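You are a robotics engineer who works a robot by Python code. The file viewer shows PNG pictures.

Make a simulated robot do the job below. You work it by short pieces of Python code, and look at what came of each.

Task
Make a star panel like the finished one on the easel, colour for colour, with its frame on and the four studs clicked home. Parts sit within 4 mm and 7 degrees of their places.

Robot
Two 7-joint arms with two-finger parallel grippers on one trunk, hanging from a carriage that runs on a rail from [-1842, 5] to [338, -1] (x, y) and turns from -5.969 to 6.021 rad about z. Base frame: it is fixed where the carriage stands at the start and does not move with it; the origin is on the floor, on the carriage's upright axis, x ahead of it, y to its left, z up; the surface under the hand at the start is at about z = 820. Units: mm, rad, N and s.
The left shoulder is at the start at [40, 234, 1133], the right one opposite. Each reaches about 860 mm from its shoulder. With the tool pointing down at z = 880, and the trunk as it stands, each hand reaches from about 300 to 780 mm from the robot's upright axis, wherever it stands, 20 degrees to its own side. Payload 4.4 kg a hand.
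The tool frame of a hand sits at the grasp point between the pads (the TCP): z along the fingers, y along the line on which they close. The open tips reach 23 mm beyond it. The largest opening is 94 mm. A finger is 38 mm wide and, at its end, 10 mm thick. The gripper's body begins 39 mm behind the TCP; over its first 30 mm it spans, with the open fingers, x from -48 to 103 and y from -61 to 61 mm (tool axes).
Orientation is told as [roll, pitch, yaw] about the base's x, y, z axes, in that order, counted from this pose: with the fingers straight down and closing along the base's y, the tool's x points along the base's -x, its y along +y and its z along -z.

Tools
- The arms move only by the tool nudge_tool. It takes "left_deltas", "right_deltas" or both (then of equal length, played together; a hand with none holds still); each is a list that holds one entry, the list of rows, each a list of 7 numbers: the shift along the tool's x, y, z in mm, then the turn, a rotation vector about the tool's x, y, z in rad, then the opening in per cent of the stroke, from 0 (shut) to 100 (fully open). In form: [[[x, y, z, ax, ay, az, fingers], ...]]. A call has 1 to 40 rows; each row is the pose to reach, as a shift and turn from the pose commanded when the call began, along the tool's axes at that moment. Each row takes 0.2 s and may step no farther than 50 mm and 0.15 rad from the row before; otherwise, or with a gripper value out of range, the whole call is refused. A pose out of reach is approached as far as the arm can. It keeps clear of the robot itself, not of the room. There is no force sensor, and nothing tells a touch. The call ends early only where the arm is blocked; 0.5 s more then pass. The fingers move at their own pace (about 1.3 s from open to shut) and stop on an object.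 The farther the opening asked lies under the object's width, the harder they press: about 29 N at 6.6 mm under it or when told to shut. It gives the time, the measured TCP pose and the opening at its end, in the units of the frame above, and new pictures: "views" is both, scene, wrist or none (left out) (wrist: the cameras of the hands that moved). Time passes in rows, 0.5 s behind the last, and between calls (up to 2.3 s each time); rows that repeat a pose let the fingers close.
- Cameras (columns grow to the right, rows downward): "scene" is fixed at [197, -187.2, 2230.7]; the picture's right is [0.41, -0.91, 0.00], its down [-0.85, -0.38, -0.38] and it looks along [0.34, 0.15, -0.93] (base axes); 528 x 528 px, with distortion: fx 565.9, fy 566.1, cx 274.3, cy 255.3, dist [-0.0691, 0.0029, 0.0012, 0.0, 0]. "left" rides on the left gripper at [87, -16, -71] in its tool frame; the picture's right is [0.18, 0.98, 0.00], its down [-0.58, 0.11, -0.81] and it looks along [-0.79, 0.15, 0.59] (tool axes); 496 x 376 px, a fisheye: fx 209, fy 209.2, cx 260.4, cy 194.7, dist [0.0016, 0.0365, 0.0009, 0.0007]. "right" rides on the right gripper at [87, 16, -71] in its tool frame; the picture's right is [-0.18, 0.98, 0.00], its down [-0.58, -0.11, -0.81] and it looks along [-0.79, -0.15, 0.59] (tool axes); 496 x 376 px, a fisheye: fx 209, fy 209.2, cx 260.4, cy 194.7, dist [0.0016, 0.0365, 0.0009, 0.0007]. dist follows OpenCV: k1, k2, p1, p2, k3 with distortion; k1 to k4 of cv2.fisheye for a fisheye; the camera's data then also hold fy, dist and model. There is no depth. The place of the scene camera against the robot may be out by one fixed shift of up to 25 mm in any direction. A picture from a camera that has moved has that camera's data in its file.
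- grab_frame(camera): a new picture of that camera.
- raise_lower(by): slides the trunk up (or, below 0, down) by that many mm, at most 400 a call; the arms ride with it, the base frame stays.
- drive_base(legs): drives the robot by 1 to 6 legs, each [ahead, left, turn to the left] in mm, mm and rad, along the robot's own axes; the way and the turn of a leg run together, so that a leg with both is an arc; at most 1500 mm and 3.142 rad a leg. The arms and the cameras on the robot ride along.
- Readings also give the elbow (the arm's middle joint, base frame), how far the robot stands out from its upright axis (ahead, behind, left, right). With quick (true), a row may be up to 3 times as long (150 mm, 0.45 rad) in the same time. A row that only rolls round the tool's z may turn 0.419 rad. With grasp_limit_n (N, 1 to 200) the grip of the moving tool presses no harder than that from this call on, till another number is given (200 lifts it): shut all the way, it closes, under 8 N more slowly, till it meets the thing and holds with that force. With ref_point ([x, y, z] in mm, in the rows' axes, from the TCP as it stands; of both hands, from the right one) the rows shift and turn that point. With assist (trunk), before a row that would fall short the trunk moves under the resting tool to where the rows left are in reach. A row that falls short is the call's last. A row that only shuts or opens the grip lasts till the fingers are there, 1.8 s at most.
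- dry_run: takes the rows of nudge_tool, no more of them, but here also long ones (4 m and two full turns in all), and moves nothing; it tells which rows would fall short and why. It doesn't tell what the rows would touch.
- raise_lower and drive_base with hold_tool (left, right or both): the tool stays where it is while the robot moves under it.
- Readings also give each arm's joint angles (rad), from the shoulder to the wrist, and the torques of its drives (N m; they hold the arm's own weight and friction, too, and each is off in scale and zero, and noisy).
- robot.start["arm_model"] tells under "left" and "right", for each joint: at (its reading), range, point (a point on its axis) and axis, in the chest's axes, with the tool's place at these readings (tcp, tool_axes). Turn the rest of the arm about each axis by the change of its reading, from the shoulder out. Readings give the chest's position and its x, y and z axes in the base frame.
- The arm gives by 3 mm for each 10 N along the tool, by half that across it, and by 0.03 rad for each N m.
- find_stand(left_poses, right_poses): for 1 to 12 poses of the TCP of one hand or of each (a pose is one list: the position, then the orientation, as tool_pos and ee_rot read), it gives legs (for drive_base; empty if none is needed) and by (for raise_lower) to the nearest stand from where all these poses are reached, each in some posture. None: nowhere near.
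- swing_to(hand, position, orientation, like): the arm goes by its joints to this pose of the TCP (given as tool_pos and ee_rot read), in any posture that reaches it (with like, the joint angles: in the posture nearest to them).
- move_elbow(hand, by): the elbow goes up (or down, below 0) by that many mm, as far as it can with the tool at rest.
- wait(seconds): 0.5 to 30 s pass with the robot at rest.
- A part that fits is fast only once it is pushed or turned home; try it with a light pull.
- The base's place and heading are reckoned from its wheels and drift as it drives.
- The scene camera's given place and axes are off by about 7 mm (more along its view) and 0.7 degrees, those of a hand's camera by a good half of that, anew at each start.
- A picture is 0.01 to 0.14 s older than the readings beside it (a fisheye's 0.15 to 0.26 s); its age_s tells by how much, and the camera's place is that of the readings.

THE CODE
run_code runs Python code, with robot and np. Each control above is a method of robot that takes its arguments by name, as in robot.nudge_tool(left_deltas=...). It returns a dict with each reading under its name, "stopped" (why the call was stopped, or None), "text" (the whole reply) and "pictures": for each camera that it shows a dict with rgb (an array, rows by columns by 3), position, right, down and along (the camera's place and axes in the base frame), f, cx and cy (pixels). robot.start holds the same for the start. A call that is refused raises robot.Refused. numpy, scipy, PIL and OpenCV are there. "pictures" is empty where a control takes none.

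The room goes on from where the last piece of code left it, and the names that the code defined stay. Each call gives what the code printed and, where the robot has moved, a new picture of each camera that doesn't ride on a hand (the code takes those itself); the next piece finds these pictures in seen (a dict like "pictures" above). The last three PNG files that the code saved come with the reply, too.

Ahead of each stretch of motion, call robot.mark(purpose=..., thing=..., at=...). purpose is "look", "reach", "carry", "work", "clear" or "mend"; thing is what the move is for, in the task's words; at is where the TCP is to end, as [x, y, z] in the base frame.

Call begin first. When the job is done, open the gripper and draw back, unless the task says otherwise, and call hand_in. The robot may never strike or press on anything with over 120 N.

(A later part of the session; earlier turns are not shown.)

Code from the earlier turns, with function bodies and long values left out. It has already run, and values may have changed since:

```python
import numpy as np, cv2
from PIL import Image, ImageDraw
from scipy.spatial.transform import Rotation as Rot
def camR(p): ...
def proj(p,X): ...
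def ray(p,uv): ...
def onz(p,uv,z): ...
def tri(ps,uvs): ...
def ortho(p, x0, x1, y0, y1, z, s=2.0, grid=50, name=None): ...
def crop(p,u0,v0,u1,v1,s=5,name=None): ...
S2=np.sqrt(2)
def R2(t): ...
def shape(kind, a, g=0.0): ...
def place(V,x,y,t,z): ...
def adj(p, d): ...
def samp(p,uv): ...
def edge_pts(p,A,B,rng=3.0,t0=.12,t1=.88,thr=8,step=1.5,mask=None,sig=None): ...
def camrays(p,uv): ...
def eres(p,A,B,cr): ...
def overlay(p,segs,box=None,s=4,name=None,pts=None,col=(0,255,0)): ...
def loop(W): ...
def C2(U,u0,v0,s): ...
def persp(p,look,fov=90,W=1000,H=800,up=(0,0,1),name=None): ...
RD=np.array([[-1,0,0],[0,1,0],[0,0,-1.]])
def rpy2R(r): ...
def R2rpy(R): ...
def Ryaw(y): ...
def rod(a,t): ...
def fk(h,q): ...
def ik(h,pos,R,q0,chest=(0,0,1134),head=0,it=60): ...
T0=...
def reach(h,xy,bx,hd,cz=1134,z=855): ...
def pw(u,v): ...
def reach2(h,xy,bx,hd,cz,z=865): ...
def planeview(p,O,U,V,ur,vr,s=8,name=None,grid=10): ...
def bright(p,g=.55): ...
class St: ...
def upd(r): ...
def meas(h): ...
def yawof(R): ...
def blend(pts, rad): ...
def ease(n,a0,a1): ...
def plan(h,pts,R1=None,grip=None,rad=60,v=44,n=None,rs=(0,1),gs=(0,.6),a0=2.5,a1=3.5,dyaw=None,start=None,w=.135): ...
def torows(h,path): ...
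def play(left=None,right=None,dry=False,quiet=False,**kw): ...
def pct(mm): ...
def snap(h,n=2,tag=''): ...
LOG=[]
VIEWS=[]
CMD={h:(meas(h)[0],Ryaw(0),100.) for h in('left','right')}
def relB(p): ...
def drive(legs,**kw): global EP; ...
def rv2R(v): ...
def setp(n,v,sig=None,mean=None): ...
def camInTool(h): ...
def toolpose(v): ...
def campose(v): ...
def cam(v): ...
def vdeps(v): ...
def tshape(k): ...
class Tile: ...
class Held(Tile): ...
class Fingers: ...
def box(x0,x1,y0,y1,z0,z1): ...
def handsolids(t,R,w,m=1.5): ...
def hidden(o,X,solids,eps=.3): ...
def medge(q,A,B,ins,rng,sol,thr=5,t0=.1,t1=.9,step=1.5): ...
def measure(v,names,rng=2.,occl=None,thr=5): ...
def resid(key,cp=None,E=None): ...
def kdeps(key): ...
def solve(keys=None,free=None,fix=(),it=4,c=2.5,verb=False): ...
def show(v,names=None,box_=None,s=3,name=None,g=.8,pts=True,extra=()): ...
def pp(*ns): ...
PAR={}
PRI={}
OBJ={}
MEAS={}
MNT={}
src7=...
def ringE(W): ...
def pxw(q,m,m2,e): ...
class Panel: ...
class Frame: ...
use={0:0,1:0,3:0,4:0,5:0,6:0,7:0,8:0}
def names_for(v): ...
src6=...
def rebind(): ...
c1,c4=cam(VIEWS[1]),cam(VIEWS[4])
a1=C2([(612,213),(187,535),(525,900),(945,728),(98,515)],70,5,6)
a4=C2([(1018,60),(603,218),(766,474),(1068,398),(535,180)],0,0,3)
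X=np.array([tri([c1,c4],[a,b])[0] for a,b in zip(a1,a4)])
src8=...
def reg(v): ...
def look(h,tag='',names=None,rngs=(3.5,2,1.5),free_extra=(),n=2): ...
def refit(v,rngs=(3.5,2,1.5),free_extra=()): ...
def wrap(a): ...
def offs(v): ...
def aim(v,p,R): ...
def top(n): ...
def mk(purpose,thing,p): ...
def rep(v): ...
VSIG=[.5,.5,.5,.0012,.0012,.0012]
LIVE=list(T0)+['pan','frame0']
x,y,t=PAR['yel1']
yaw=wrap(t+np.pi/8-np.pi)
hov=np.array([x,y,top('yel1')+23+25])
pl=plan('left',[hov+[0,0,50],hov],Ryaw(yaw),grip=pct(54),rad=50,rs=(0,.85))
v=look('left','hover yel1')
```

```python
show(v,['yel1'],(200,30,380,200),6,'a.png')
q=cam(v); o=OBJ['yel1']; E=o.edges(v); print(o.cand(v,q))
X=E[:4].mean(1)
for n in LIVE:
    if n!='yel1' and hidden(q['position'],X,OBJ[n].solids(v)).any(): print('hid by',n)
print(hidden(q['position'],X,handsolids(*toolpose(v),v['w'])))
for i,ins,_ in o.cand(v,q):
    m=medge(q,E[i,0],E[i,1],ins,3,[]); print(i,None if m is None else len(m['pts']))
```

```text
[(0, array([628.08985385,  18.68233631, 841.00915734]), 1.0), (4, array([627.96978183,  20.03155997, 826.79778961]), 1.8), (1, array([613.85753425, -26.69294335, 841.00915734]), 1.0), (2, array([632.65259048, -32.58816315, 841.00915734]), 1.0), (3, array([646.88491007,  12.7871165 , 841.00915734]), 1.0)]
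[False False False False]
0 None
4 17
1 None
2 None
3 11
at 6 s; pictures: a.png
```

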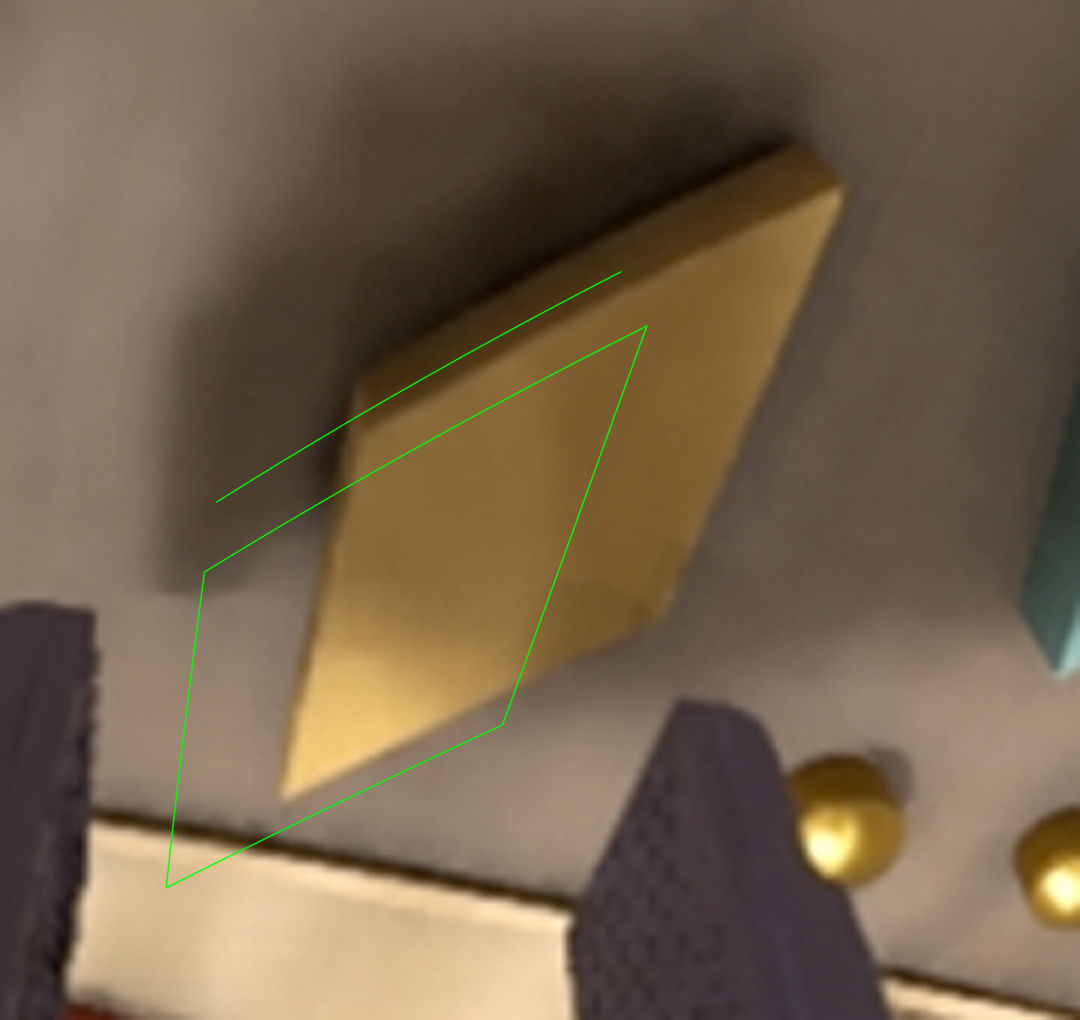

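```python
v2=reg(snap('left',2,'hover yel1 again')); print(np.abs(v2['rgb'].astype(float)-v['rgb']).mean(), np.abs(v2['rgb'].astype(float)-v['rgb'])[40:170,240:350].max())
X=onz(cam(v),C2([(843,188),(358,432),(285,800),(663,612)],200,30,6),top('yel1')); print(X.round(1),np.linalg.norm(X-np.roll(X,1,0),axis=1))
c=X.mean(0); d=X[0]-X[2]
Tile('yel1b','di',[c[0],c[1],np.arctan2(d[1],d[0])],1)
LIVE[LIVE.index('yel1')]='yel1b'; v['names']=LIVE+['Fleft']; refit(v,free_extra=['yel1b']); solve(it=2,verb=True); rep(v); pp('yel1','yel1b')
print(resid((9,'yel1b')).round(1))
show(v,None,(0,0,496,260),3,'a.png')
s=reg(snap('scene',2)); Image.fromarray(np.hstack([crop(VIEWS[8],220,220,350,350,5),crop(s,220,220,350,350,5)])).save('b.png')
print(LOG[-1][1]['text'])
```

```text
0.7481429449782658 4.0
[[657.   61.1 841. ]
 [622.2  20.6 841. ]
 [627.7 -33.4 841. ]
 [661.8   8.8 841. ]] [52.52929223 53.51351297 54.22252923 54.27645031]
n 846 median|r| 0.37 >3: 0.011
view 9 hover yel1 tool [629.85  -5.06 888.65] rpy [-0.0006  0.0037 -1.4807] vs reading [-1.15  1.34  0.95] vs cmd [ 0.27  1.16 -0.49] [3.7 0.9 0.3] n 56 med 0.5 out 0
yel1 [630.408   -7.0294   1.267 ] +- [0.4659 0.6799 0.0026]
yel1b [642.2719  14.0813   1.2663] +- [0.4601 0.685  0.0023]
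[-0.6  0.9 -0.8 -0.8  0.1 -0.1 -1.2  0.3  0.4 -0.4]
clock: 6.0
left_tool_pos: [631.0, -6.4, 887.7]
left_ee_rot: [0.002, 0.004, -1.483]
left_gripper_width: 54.1
left_joint angles: [1.424, 1.019, -1.695, 2.328, 1.344, -1.449, 0.424]
left_joint torques: [15.0, 0.31, 6.51, 1.88, 0.09, 0.04, 0.02]
left_elbow: [703.8, 307.2, 1095.6]
right_tool_pos: [442.9, -613.5, 1058.7]
right_ee_rot: [0.001, -0.001, -0.577]
right_gripper_width: 94.0
right_joint angles: [1.677, 1.021, -1.477, 1.627, -1.504, 1.752, -2.527]
right_joint torques: [17.09, -4.06, 11.03, -2.27, 0.19, 0.45, 0.02]
right_elbow: [120.2, -592.3, 1161.0]
left joints allow a turn about the tool's z of: [3.491, -2.618]
trunk travel left (down, up): [-353.0, 417.0]
robot x, y, heading: [199.9, -0.3, -0.576]
stands out: [594.0, 94.0, 606.0, 609.0]
chest position: [198.1, -1.5, 1134.9]
chest axes: [[0.8376, -0.5463, -0.0001], [0.5463, 0.8376, 0.0], [0.0, 0.0, 1.0]]
at 6 s; pictures: a.png, b.png
```

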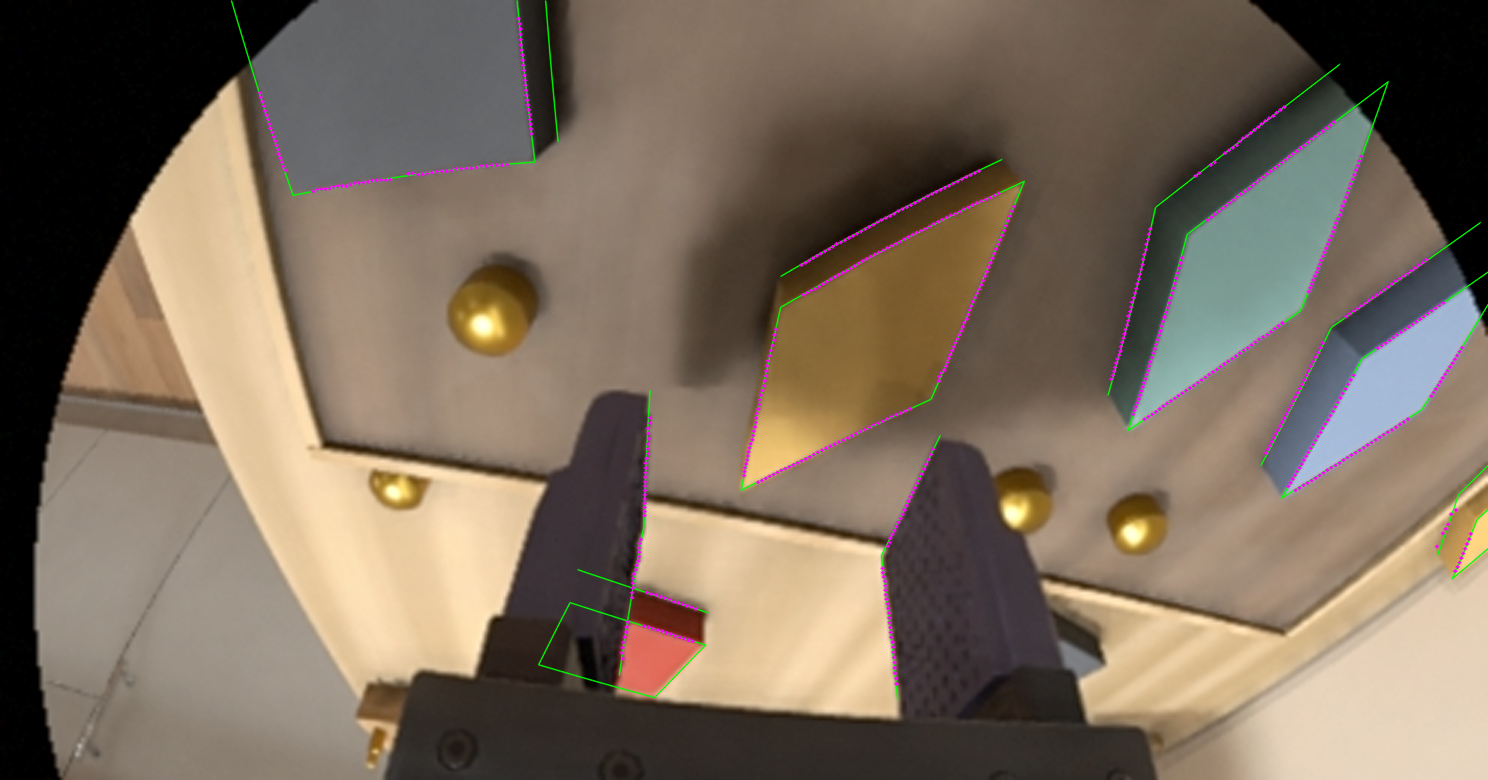

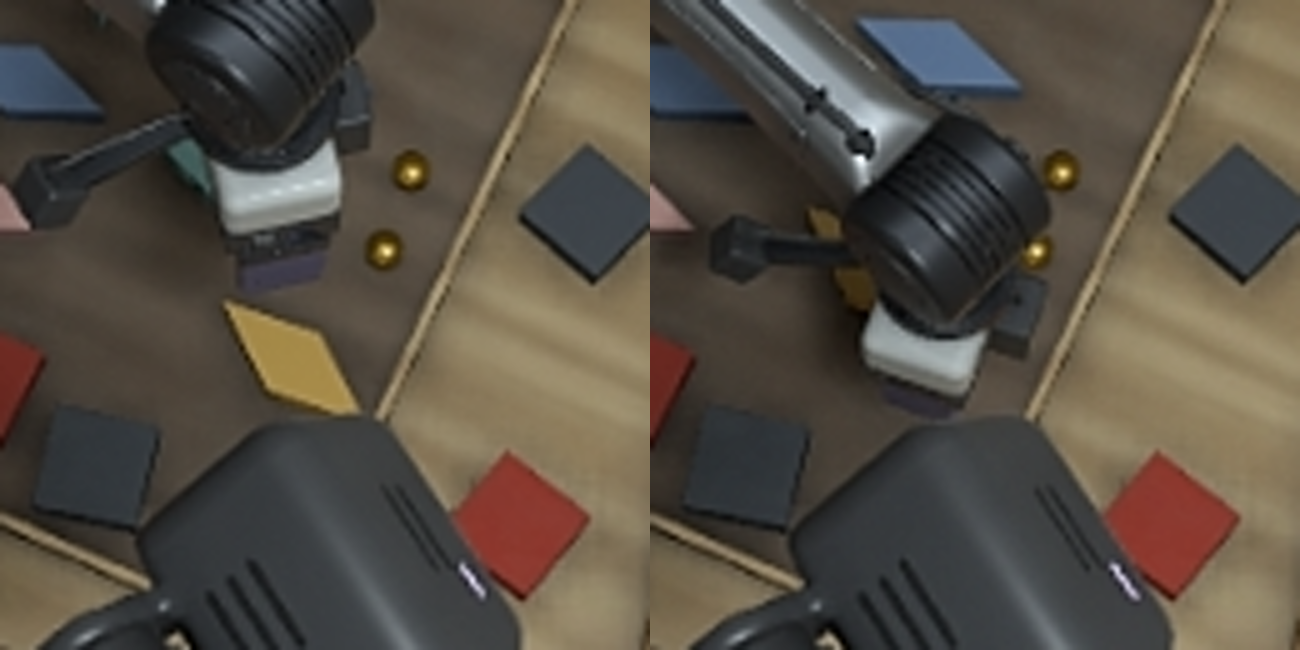

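```python
x,y,t=PAR['yel1b']; yaw=wrap(t+np.pi/8-np.pi)
g,Rg=aim(v,[x,y,top('yel1b')+23-6],Ryaw(yaw))
pl=plan('left',[g+[0,0,20],g],Rg,rad=12,v=16,rs=(0,.6),a0=1.5,a1=3)
pl+=[(g,Rg,pct(34.5))]
mk('reach','yellow diamond',g); play(pl)
v=look('left','grip yel1',free_extra=['yel1b'],rngs=(2.5,1.5)) if False else reg(snap('left',2,'grip yel1'))
Held('yel1h','di',[0,0,wrap(t-yaw),17,0,0],'left')
v['names']=[n for n in LIVE if n!='yel1b']+['yel1h','Fleft']
refit(v,free_extra=['yel1h']); rep(v); pp('yel1h','w%d'%v['id']); print(resid((v['id'],'yel1h')).round(1))
show(v,None,(100,40,400,260),5,'a.png')
```

```text
left 6 rows t 7.7 pos [649.3  13.1 866.2] rpy [0.025, 0.005, -1.481] w 35.5 err [7.3 0.2 7.8] [ 10.9 -23.5   1.8] q [1.381, 1.075, -1.716, 2.307, 1.272, -1.417, 0.363]
view 12 grip yel1 tool [648.76  14.28 864.85] rpy [ 0.0234  0.0058 -1.4813] vs reading [-0.54  1.18 -1.35] vs cmd [6.76 1.36 6.5 ] [ 11.5 -21.9   1.5] n 44 med 0.66 out 2
yel1h [ 0.      0.      2.7489 17.      0.      0.    ] +- 0
w12 [35.2289] +- [0.1089]
Traceback (most recent call last):
  File "code22", line 10, in <module>
    refit(v,free_extra=['yel1h']); rep(v); pp('yel1h','w%d'%v['id']); print(resid((v['id'],'yel1h')).round(1))
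                                                                            ~~~~~^^^^^^^^^^^^^^^^^^^
KeyError: (12, 'yel1h')
at 8 s; pictures: scene
```

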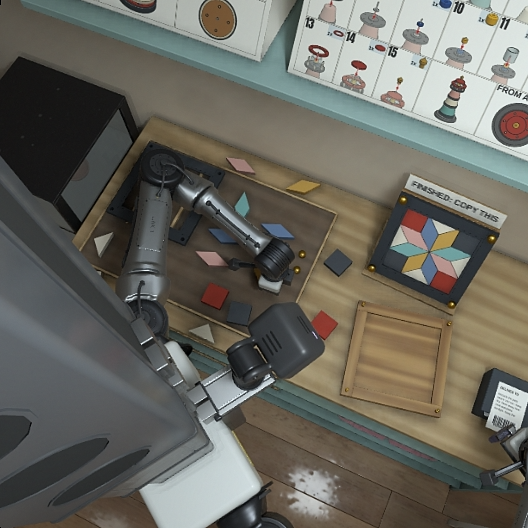

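```python
show(v,[n for n in LIVE if (v['id'],n) in MEAS]+['yel1b','Fleft'],(60,0,496,260),3.4,'a.png')
print(LOG[-1][1]['text']); print([ (p.round(1),g) for p,R,g in pl])
```

```text
clock: 7.7
left_tool_pos: [649.3, 13.1, 866.2]
left_ee_rot: [0.025, 0.005, -1.481]
left_gripper_width: 35.5
left_joint angles: [1.381, 1.075, -1.716, 2.307, 1.272, -1.417, 0.363]
left_joint torques: [6.36, -0.36, -0.55, 2.04, 1.14, 0.91, 0.09]
left_elbow: [700.3, 325.4, 1091.2]
right_tool_pos: [444.2, -613.5, 1058.3]
right_ee_rot: [0.002, -0.002, -0.577]
right_gripper_width: 94.0
right_joint angles: [1.677, 1.021, -1.478, 1.627, -1.504, 1.751, -2.527]
right_joint torques: [17.85, -3.54, 11.0, -2.47, 0.23, 0.44, -0.03]
right_elbow: [123.4, -594.9, 1159.8]
left joints allow a turn about the tool's z of: [3.316, -2.618]
trunk travel left (down, up): [-353.0, 417.0]
robot x, y, heading: [200.0, -0.3, -0.576]
stands out: [595.0, 94.0, 619.0, 608.0]
chest position: [199.5, 0.0, 1134.0]
chest axes: [[0.8377, -0.5462, 0.0013], [0.5462, 0.8377, 0.0011], [-0.0017, -0.0002, 1.0]]
[(array([632.4,  -1.9, 886.7]), 57.446808510638306), (array([639.1,   8.5, 879.8]), 57.446808510638306), (array([641.9,  12.8, 868.8]), 57.446808510638306), (array([642. ,  12.9, 861.2]), 57.446808510638306), (array([642. ,  12.9, 858.4]), 57.446808510638306), (array([642. ,  12.9, 858.4]), 36.702127659574465)]
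at 8 s; pictures: a.png
```

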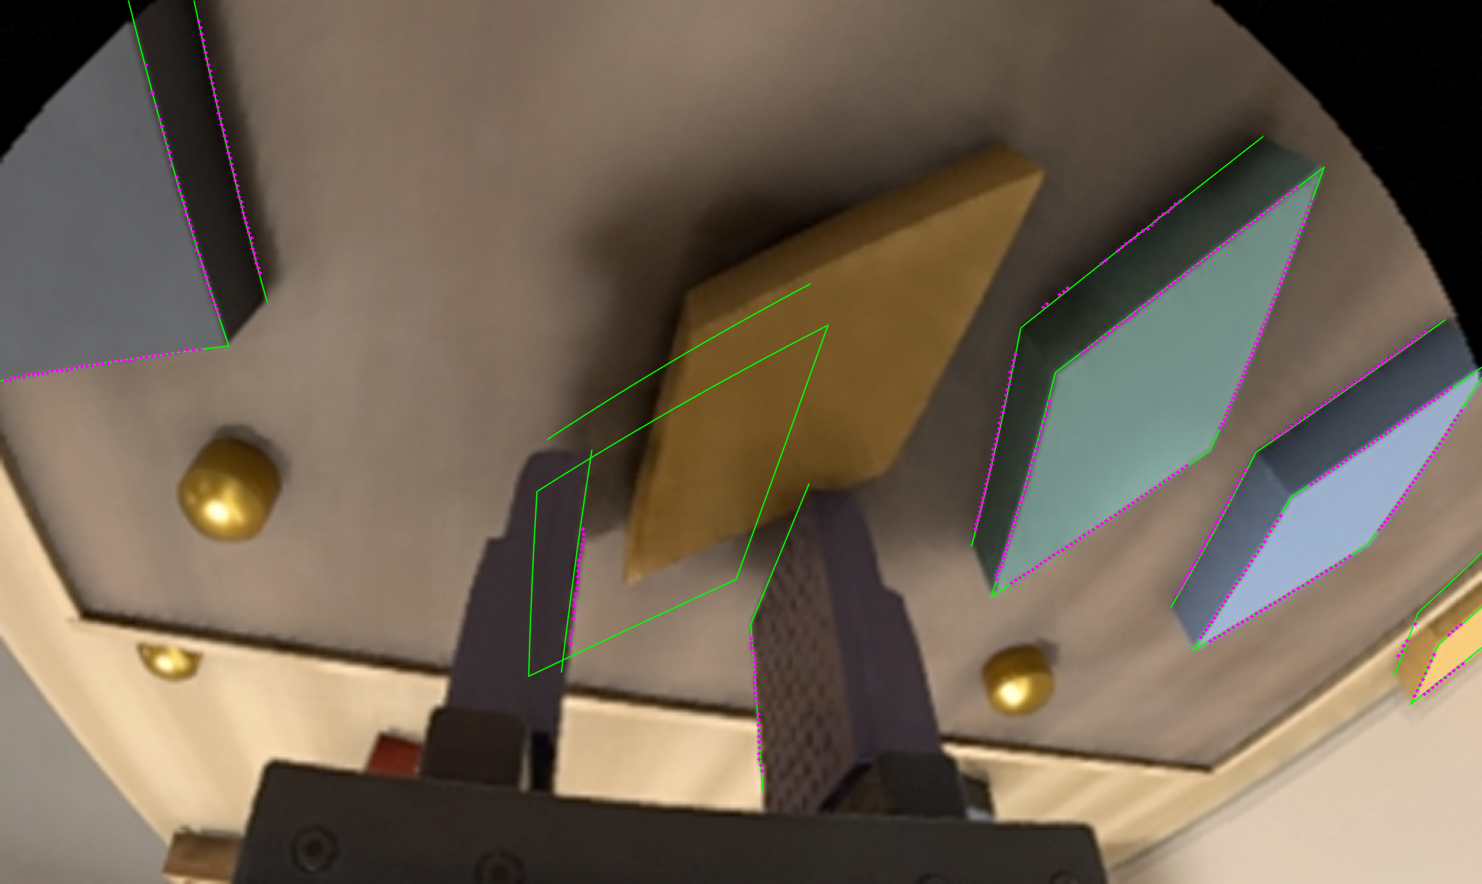

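```python
X=onz(cam(v),C2([(1045,172),(688,337),(627,583),(888,470)],60,0,3.4),top('yel1')); c=X.mean(0); d=X[0]-X[2]
Tile('yel1c','di',[c[0],c[1],np.arctan2(d[1],d[0])],1); LIVE[LIVE.index('yel1b')]='yel1c'
v['names']=LIVE+['Fleft']; refit(v,free_extra=['yel1c']); pp('yel1','yel1b','yel1c')
x,y,t=PAR['yel1c']; yaw=wrap(t+np.pi/8-np.pi)
hov=np.array([x,y,top('yel1')+23+12])
p0=CMD['left'][0]
pl=plan('left',[p0+[0,0,19],hov],Ryaw(yaw),grip=pct(60),gs=(.3,1),rad=8,v=14,a0=1.2,a1=2.5)
mk('mend','yellow diamond',hov); play(pl)
v=look('left','hover yel1c'); rep(v)
show(v,[n for n in LIVE if (v['id'],n) in MEAS]+['yel1c','Fleft'],(60,0,496,260),3.4,'a.png')
```

```text
yel1 [630.408   -7.0294   1.267 ] +- [0.4659 0.6799 0.0026]
yel1b [642.2719  14.0813   1.2663] +- [0.4601 0.685  0.0023]
yel1c [658.772   47.8383   1.2264] +- [0.0566 0.0923 0.0015]
left 6 rows t 9.2 pos [658.6  47.3 875.8] rpy [-0.005, -0.002, -1.516] w 59.6 err [-0.2 -0.5 -0.1] [-2.3  4.9  6.5] q [1.391, 1.201, -1.696, 2.321, 1.325, -1.401, 0.208]
view 13 hover yel1c tool [656.9   46.99 875.71] rpy [-0.0043 -0.0021 -1.5167] vs reading [-1.7  -0.31 -0.09] vs cmd [-1.88 -0.85 -0.16] [-2.3  4.2  5.8] n 56 med 0.82 out 0
at 9 s; pictures: scene, a.png
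```

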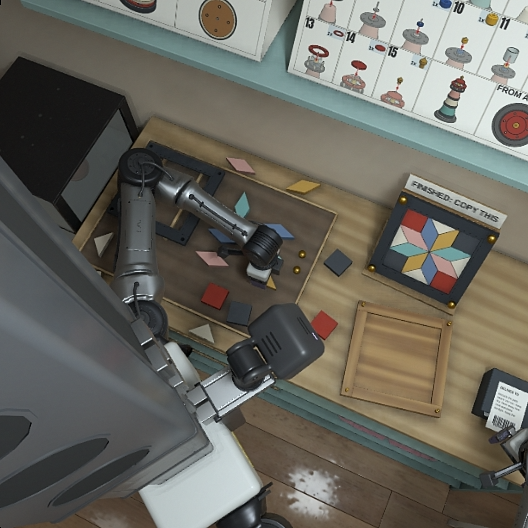

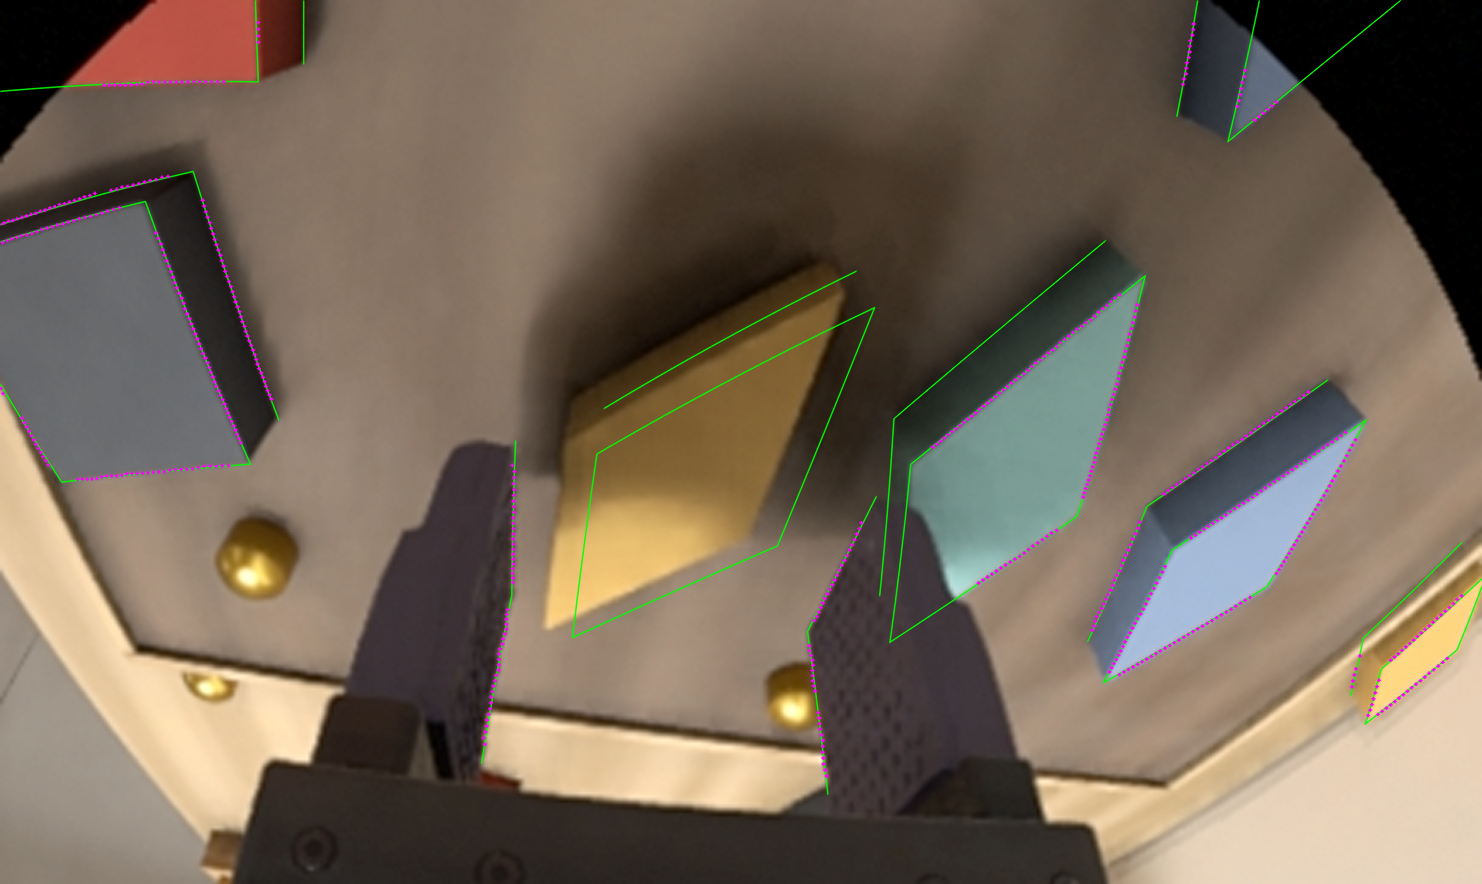

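```python
X=onz(cam(v),C2([(846,285),(568,440),(546,630),(750,540)],60,0,3.4),top('yel1')); c=X.mean(0); d=X[0]-X[2]
Tile('yel1d','di',[c[0],c[1],np.arctan2(d[1],d[0])],1); LIVE[LIVE.index('yel1c')]='yel1d'; MEAS.pop((v['id'],'yel1c'),None)
v['names']=LIVE+['Fleft']; refit(v,free_extra=['yel1d']); solve(it=2,verb=True); rep(v); pp('yel1d','m_left','zs','size','fing')
src9=r'''
def segd(P_,Q_):
    best=1e9
    for A,B in((P_,Q_),(Q_,P_)):
        for a,b in zip(B,np.roll(B,-1,0)):
            e=b-a; t=np.clip((A-a)@e/(e@e),0,1); best=min(best,np.linalg.norm(A-a-t[:,None]*e,axis=1).min())
    return best
def pdist(P_,Q_):
    # distance of convex polygons (negative: overlap depth)
    sep=-1e9
    for A,B in((P_,Q_),(Q_,P_)):
        for a,b in zip(A,np.roll(A,-1,0)):
            n=np.array([b[1]-a[1],a[0]-b[0]]); n/=np.linalg.norm(n)
            if n@(A.mean(0)-a)>0: n=-n
            sep=max(sep,((B-a)@n).min())
    return segd(P_,Q_) if sep>0 else sep
def fingerroom(xy,yaw,w,skip=()):
    F=[np.array([[19,s*w/2],[-19,s*w/2],[-19,s*(w/2+10)],[19,s*(w/2+10)]])@R2(yaw).T+xy[:2] for s in(-1,1)]
    out={n:round(min(pdist(f,OBJ[n].verts()[0][:,:2]) for f in F),1) for n in LIVE if n not in skip and type(OBJ[n]).__name__=='Tile'}
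    for n,s in STUD.items(): out[n]=round(min(pdist(f,shape('sq',18)+s[:2]) for f in F),1)
    return {k:float(x) for k,x in out.items() if x<15}
'''
open('lib9.py','w').write(src9); exec(src9)
c4=cam(VIEWS[1]); STUD={'s%d'%i:onz(c4,C2(U,230,10,6),z) for i,(U,z) in enumerate([((430,115),828),((708,243),836),((615,680),836),((618,785),836)])}; print(STUD)
x,y,t=PAR['yel1d']; yaw=wrap(t+np.pi/8-np.pi); print(fingerroom(np.array([x,y]),yaw,52,['yel1d']))
```

```text
n 970 median|r| 0.4 >3: 0.013
view 13 hover yel1c tool [657.34  46.86 876.03] rpy [-0.0047 -0.0015 -1.5168] vs reading [-1.26 -0.44  0.23] vs cmd [-1.43 -0.98  0.17] [-1.7  4.6  5.7] n 66 med 0.6 out 1
yel1d [653.354   48.4398   1.2139] +- [0.3095 0.6211 0.0019]
m_left [-0.5817 -1.2667  3.7145  0.0001  0.0053 -0.0028] +- [0.6314 0.1304 0.4658 0.0007 0.0008 0.0005]
zs [817.9195 825.6768 837.9213] +- [0.5347 0.5356 2.9168]
size [54.6005 54.1177 54.4854 15.1342] +- [0.0691 0.0865 0.2665 0.0682]
fing [18.6705 22.9774  0.089 ] +- [0.645  0.2965 0.1336]
{'s0': array([519.0390189 , -74.32684712, 828.        ]), 's1': array([557.35073429,  -2.11454449, 836.        ]), 's2': array([705.57291024, -26.25832344, 836.        ]), 's3': array([752.41427574, -22.8379204 , 836.        ])}
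{'teal1': 7.0}
at 9 s; pictures: none, as the robot has not moved
```

```python
g,Rg=aim(v,[x,y,top('yel1d')+23-6],Ryaw(yaw))
pl=plan('left',[g+[0,0,12],g],Rg,grip=pct(52),rad=6,v=9,rs=(0,.6),a0=1.2,a1=2.5)
pl+=[(g,Rg,pct(34.5))]
mk('reach','yellow diamond',g); play(pl)
v=reg(snap('left',2,'grip yel1'))
Held('yel1h','di',[0,0,wrap(t-yaw),17,0,0],'left')
v['names']=[n for n in LIVE if n!='yel1d']+['yel1h','Fleft']
refit(v,free_extra=['yel1h']); rep(v); pp('yel1h','w%d'%v['id'])
show(v,v['names'],(100,40,400,260),5,'a.png')
```

```text
left 4 rows t 11.4 pos [654.2  49.5 857. ] rpy [0.004, 0.004, -1.537] w 37.9 err [-0.6  0.1 -0.6] [2.4 0.7 3.7] q [1.351, 1.192, -1.717, 2.318, 1.265, -1.377, 0.202]
view 14 grip yel1 tool [654.38  50.62 856.72] rpy [ 0.003   0.0036 -1.5389] vs reading [ 0.18  1.12 -0.28] vs cmd [-0.41  1.2  -0.92] [2.  1.7 1.8] n 62 med 0.56 out 2
yel1h [ 2.3514  0.3322  2.7474 16.2026  0.0007 -0.0187] +- [0.2324 0.1957 0.0069 0.3374 0.0071 0.0073]
w14 [38.3855] +- [0.0989]
at 11 s; pictures: scene, a.png
```

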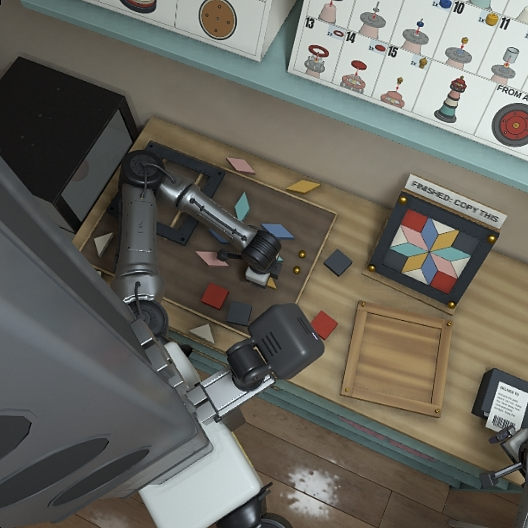

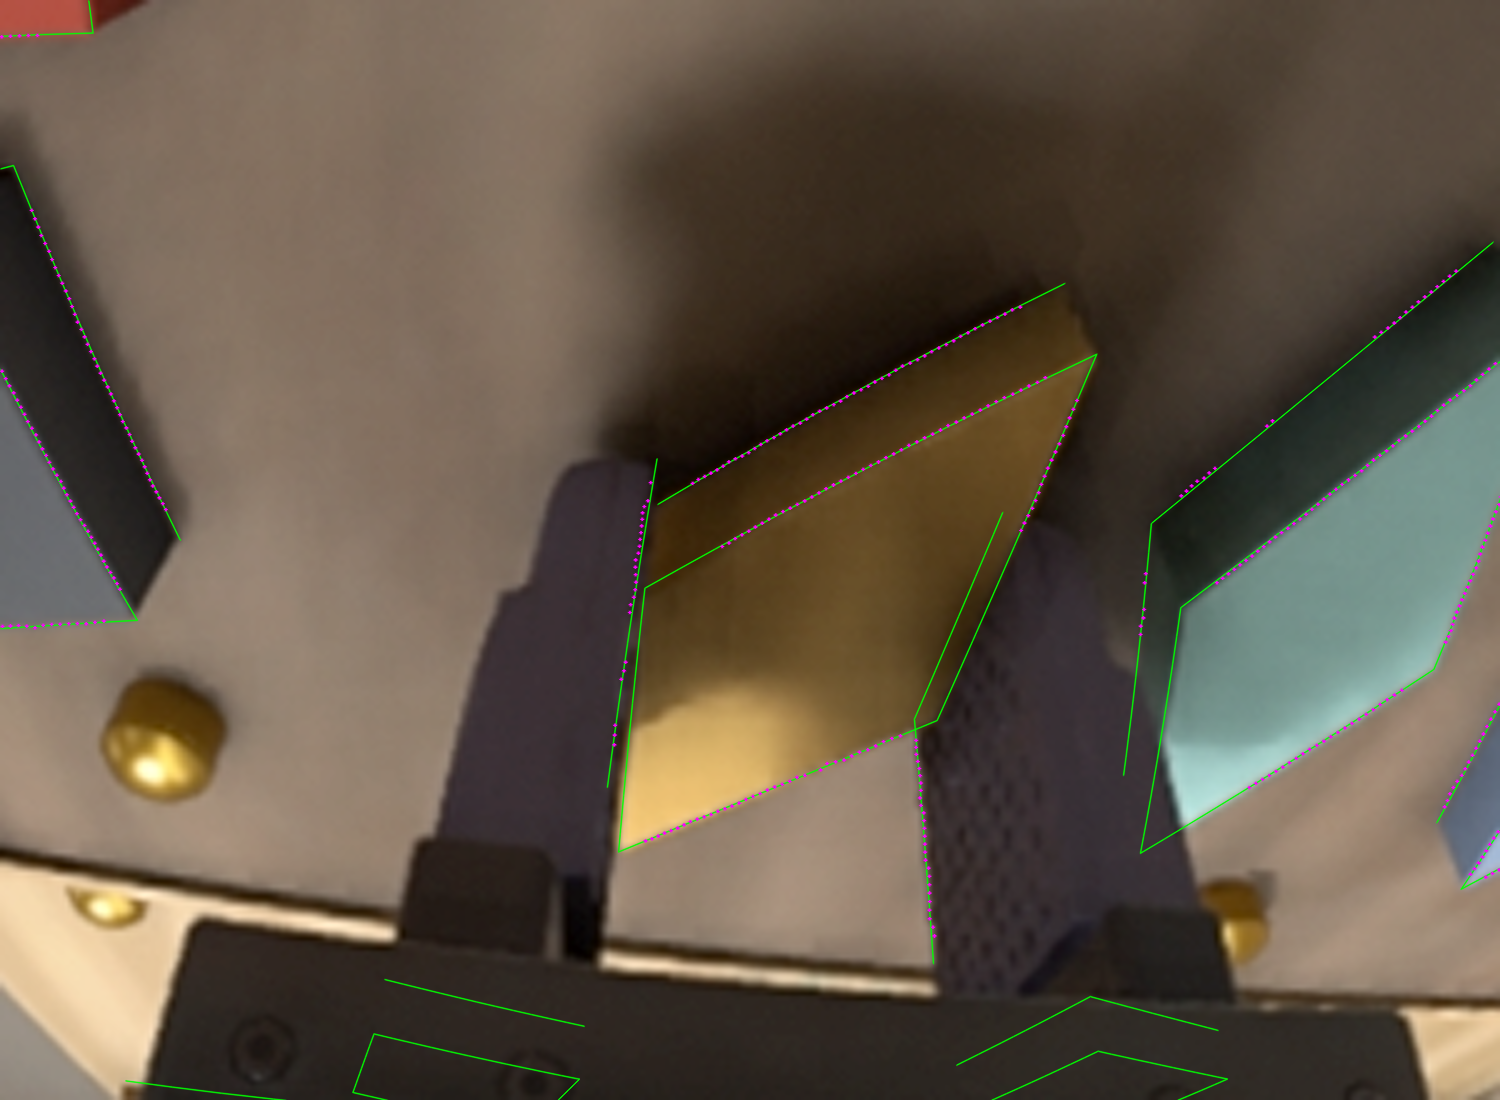

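```python
src10=r'''
CELL=56.2
def slot(kind,k,A=None,pan=None):
    A=A or CELL; x,y,t=PAR[pan or PAN]
    if kind=='di': an=np.pi/8+k*np.pi/4; r=A*np.cos(np.pi/8); th=an
    elif kind=='sq': an=np.pi/4+k*np.pi/2; r=A*(1+1/S2); th=0.
    else: an=k*np.pi/2; r=A*(1+.5/S2)+(A-PAR['size'][2])*.06; th=an+np.pi
    return np.array([x+r*np.cos(an+t),y+r*np.sin(an+t),th+t])
def heldT(n):
    x,y,t,z,ax,ay=PAR[n]; return RD@[x,y,-z],RD@rv2R([ax,ay,0])@rod([0,0,1],t)
def tool_for(n,pose,ztop,near):
    pl,Rl=heldT(n); best=None; m={'di':2,'sq':4,'tr':1}[OBJ[n].kind]
    for j in range(m):
        R=rod([0,0,1],pose[2]+2*np.pi*j/m)@Rl.T; d=abs(wrap(yawof(R)-near))
        if best is None or d<best[0]: best=(d,R)
    R=best[1]; return np.r_[pose[:2],ztop]-R@pl,R
def tile_now(n,v):
    t,R=toolpose(v); pl,Rl=heldT(n); W=R@Rl; return t+R@pl,np.arctan2(W[1,0],W[0,0]),W[:2,2]
def to_held(src,name,v,sig=(.4,.2,.005,.3,.005,.005)):
    t,R=toolpose(v); x,y,th=PAR[src]; p=RD@R.T@(np.array([x,y,top(src)])-t); M=RD@R.T@rod([0,0,1],th)
    a=np.arctan2(M[1,0],M[0,0]); rv=Rot.from_matrix(M@rod([0,0,1],-a)).as_rotvec()
    Held(name,OBJ[src].kind,[p[0],p[1],a,-p[2],rv[0],rv[1]],v['hand'],sig)
def after_grip(h,src,nm):
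    v=reg(snap(h,2,'grip '+nm)); return after_grip2(v,src,nm)
def after_grip2(v,src,nm):
    h=v['hand']; Tile(nm+'g',OBJ[src].kind,PAR[src],OBJ[src].sup); PRI[nm+'g'][1][:]=[2,2,.03]
    if src in LIVE: LIVE.remove(src)
    v['names']=LIVE+[nm+'g','F'+h]; refit(v,free_extra=[nm+'g']); rep(v)
    to_held(nm+'g',nm+'h',v); print('held',PAR[nm+'h'].round(3),'moved',(PAR[nm+'g']-PAR[src]).round(3),'res',resid((v['id'],nm+'g')).round(1)); return v
def carry(h,nm,pose,near,thing,zb=858,zc=928,via=(),dyaw=None):
    n=nm+'h'; p,R=tool_for(n,pose,zb+PAR['size'][3],near); p0=CMD[h][0]
    pl=plan(h,[np.r_[p0[:2],zc]]+list(via)+[np.r_[p[:2],zc],p],R,rad=[45]+[100]*len(via)+[45],rs=(.12,.88),dyaw=dyaw)
    mk('carry',thing,p); play(**{h:pl})
    v=look(h,'hover place '+nm,LIVE+[n],free_extra=[n]); rep(v); report(n,v,pose); return v
def report(n,v,pose):
    c,th,tl=tile_now(n,v); m={'di':np.pi,'sq':np.pi/2,'tr':2*np.pi}[OBJ[n].kind]
    print('held',PAR[n].round(3),'res',resid((v['id'],n)).round(1) if (v['id'],n) in MEAS else None)
    print('tile off',(c[:2]-pose[:2]).round(2),'deg',np.degrees((th-pose[2]+m/2)%m-m/2).round(2),'bottom over floor',(c[2]-PAR['size'][3]-PAR['zs'][2]).round(2),'tilt',tl.round(4))
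'''
open('lib10.py','w').write(src10); exec(src10); PAN='pan'
MEAS.pop((v['id'],'yel1h')); after_grip2(v,'yel1d','yel1')
v=carry('left','yel1',slot('di',7),np.radians(11),'yellow diamond')
show(v,None,(0,0,496,260),3,'a.png')
```

```text
view 14 grip yel1 tool [654.39  50.62 856.72] rpy [ 0.0029  0.0037 -1.5389] vs reading [ 0.19  1.12 -0.28] vs cmd [-0.4   1.2  -0.92] [2.1 1.8 1.8] n 64 med 0.61 out 2
held [ 2.023  0.43   2.76  15.901 -0.003 -0.004] moved [1.573 0.234 0.007] res [ 1.3  0.3 -2.7 -1.   0.3  0.2  0.2 -0.2]
left 21 rows t 16.1 pos [ 649.9 -358.5  887.8] rpy [0.009, 0.01, 0.183] w 37.9 err [ 0.8  1.6 -1.2] [4.9 7.3 0.9] q [1.431, 0.065, -1.597, 1.19, 1.468, -1.494, 1.894]
view 15 hover place yel1 tool [ 649.53 -359.67  887.02] rpy [0.0103 0.0109 0.1835] vs reading [-0.37 -1.17 -0.78] vs cmd [ 0.45  0.45 -2.02] [6.  8.5 1.4] n 64 med 0.7 out 1
held [ 2.5    0.387  2.76  16.104 -0.004 -0.001] res [ 0.6 -0.9 -1.3 -0.1 -0.4 -0.5 -0.3 -0. ]
tile off [0.79 0.59] deg 0.08 bottom over floor 17.84 tilt [ 0.011  -0.0046]
at 16 s; pictures: scene, a.png
```

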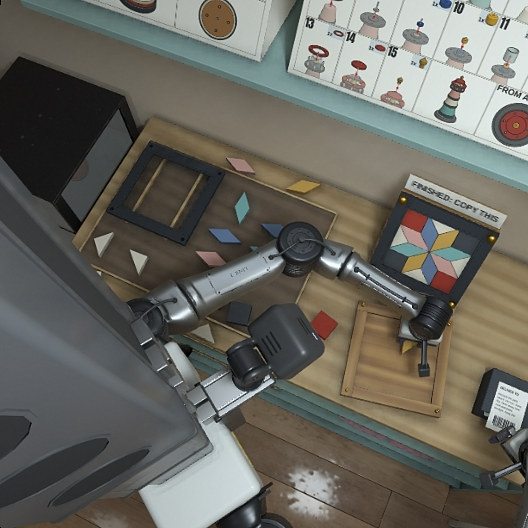

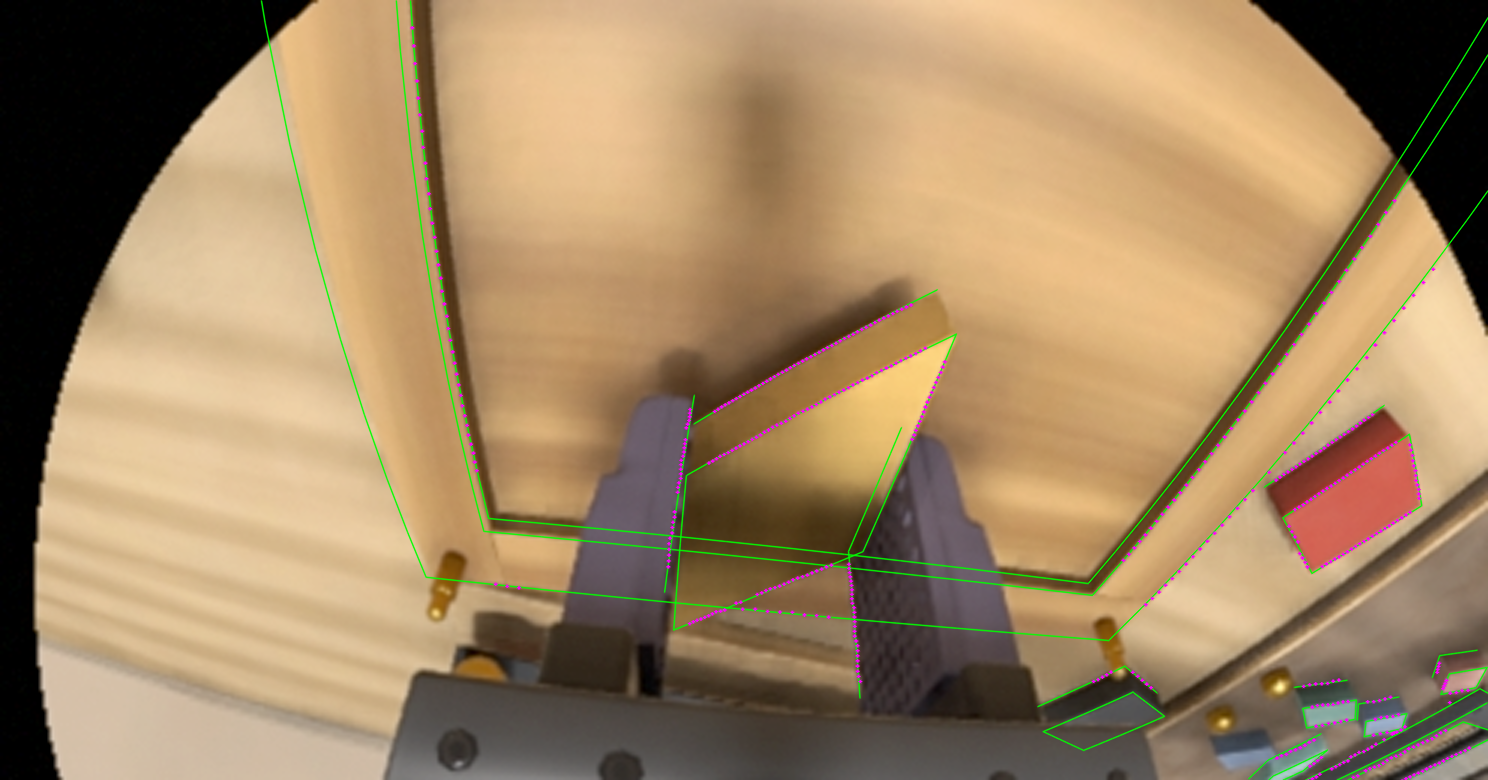

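```python
def panview(v,z,ur=(-135,135),vr=(-135,135),s=4,name=None,grid=10,g=.9):
    x,y,t=PAR[PAN]; U=np.array([np.cos(t),np.sin(t),0]); V=np.array([-np.sin(t),np.cos(t),0])
    return planeview(bright(cam(v),g),[x,y,z],-V,-U,ur,vr,s,name,grid)
panview(v,843,(-135,135),(-135,60),5,'a.png')
Image.fromarray(np.hstack([panview(VIEWS[i],843,s=2.8) for i in(4,8)])).save('b.png')
pp('pan','pdim','zs')
for k in MEAS:
    if k[1]=='pan': print(k,MEAS[k]['i'],(resid(k).reshape(-1,2)*MEAS[k]['sig'][:,None]).mean(1).round(2))
```

```text
pan [ 600.041  -348.9883    0.1927] +- [0.4679 0.5889 0.0015]
pdim [122.478   96.5945   4.9929] +- [0.1434 0.1598 2.8738]
zs [817.9195 825.6768 837.9213] +- [0.5347 0.5356 2.9168]
(0, 'pan') [ 0 12  3] [-0.03  0.46  0.27]
(1, 'pan') [ 0 12  4  1  5  2  6  3  7] [ 0.01 -0.25 -0.06 -0.11 -0.1   0.2   0.01 -0.12 -0.04]
(3, 'pan') [ 0 12  4  1  5  6] [ 0.02 -0.1   0.69 -0.32  0.95  0.05]
(4, 'pan') [0 4 1 5 2 6 3 7] [ 0.11 -0.    0.01 -0.09  0.09 -0.01  0.   -0.27]
(5, 'pan') [0 4 1 5 3 7] [-0.08  0.17  0.09  0.33 -0.01  0.04]
(6, 'pan') [ 0 12  4  1  5  6] [-0.11  1.1   0.73  0.05 -0.03  0.13]
(7, 'pan') [ 1 13  5  2  6  3  7] [ 0.08 -0.37 -0.17 -0.06 -0.18 -0.09 -0.29]
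(8, 'pan') [0 4 1 2 6 3 7] [-0.08  0.32  0.11  0.08  0.16  0.05  0.06]
(15, 'pan') [ 0  4 10  3] [ 0.52  0.14  0.07 -0.09]
at 16 s; pictures: a.png, b.png
```

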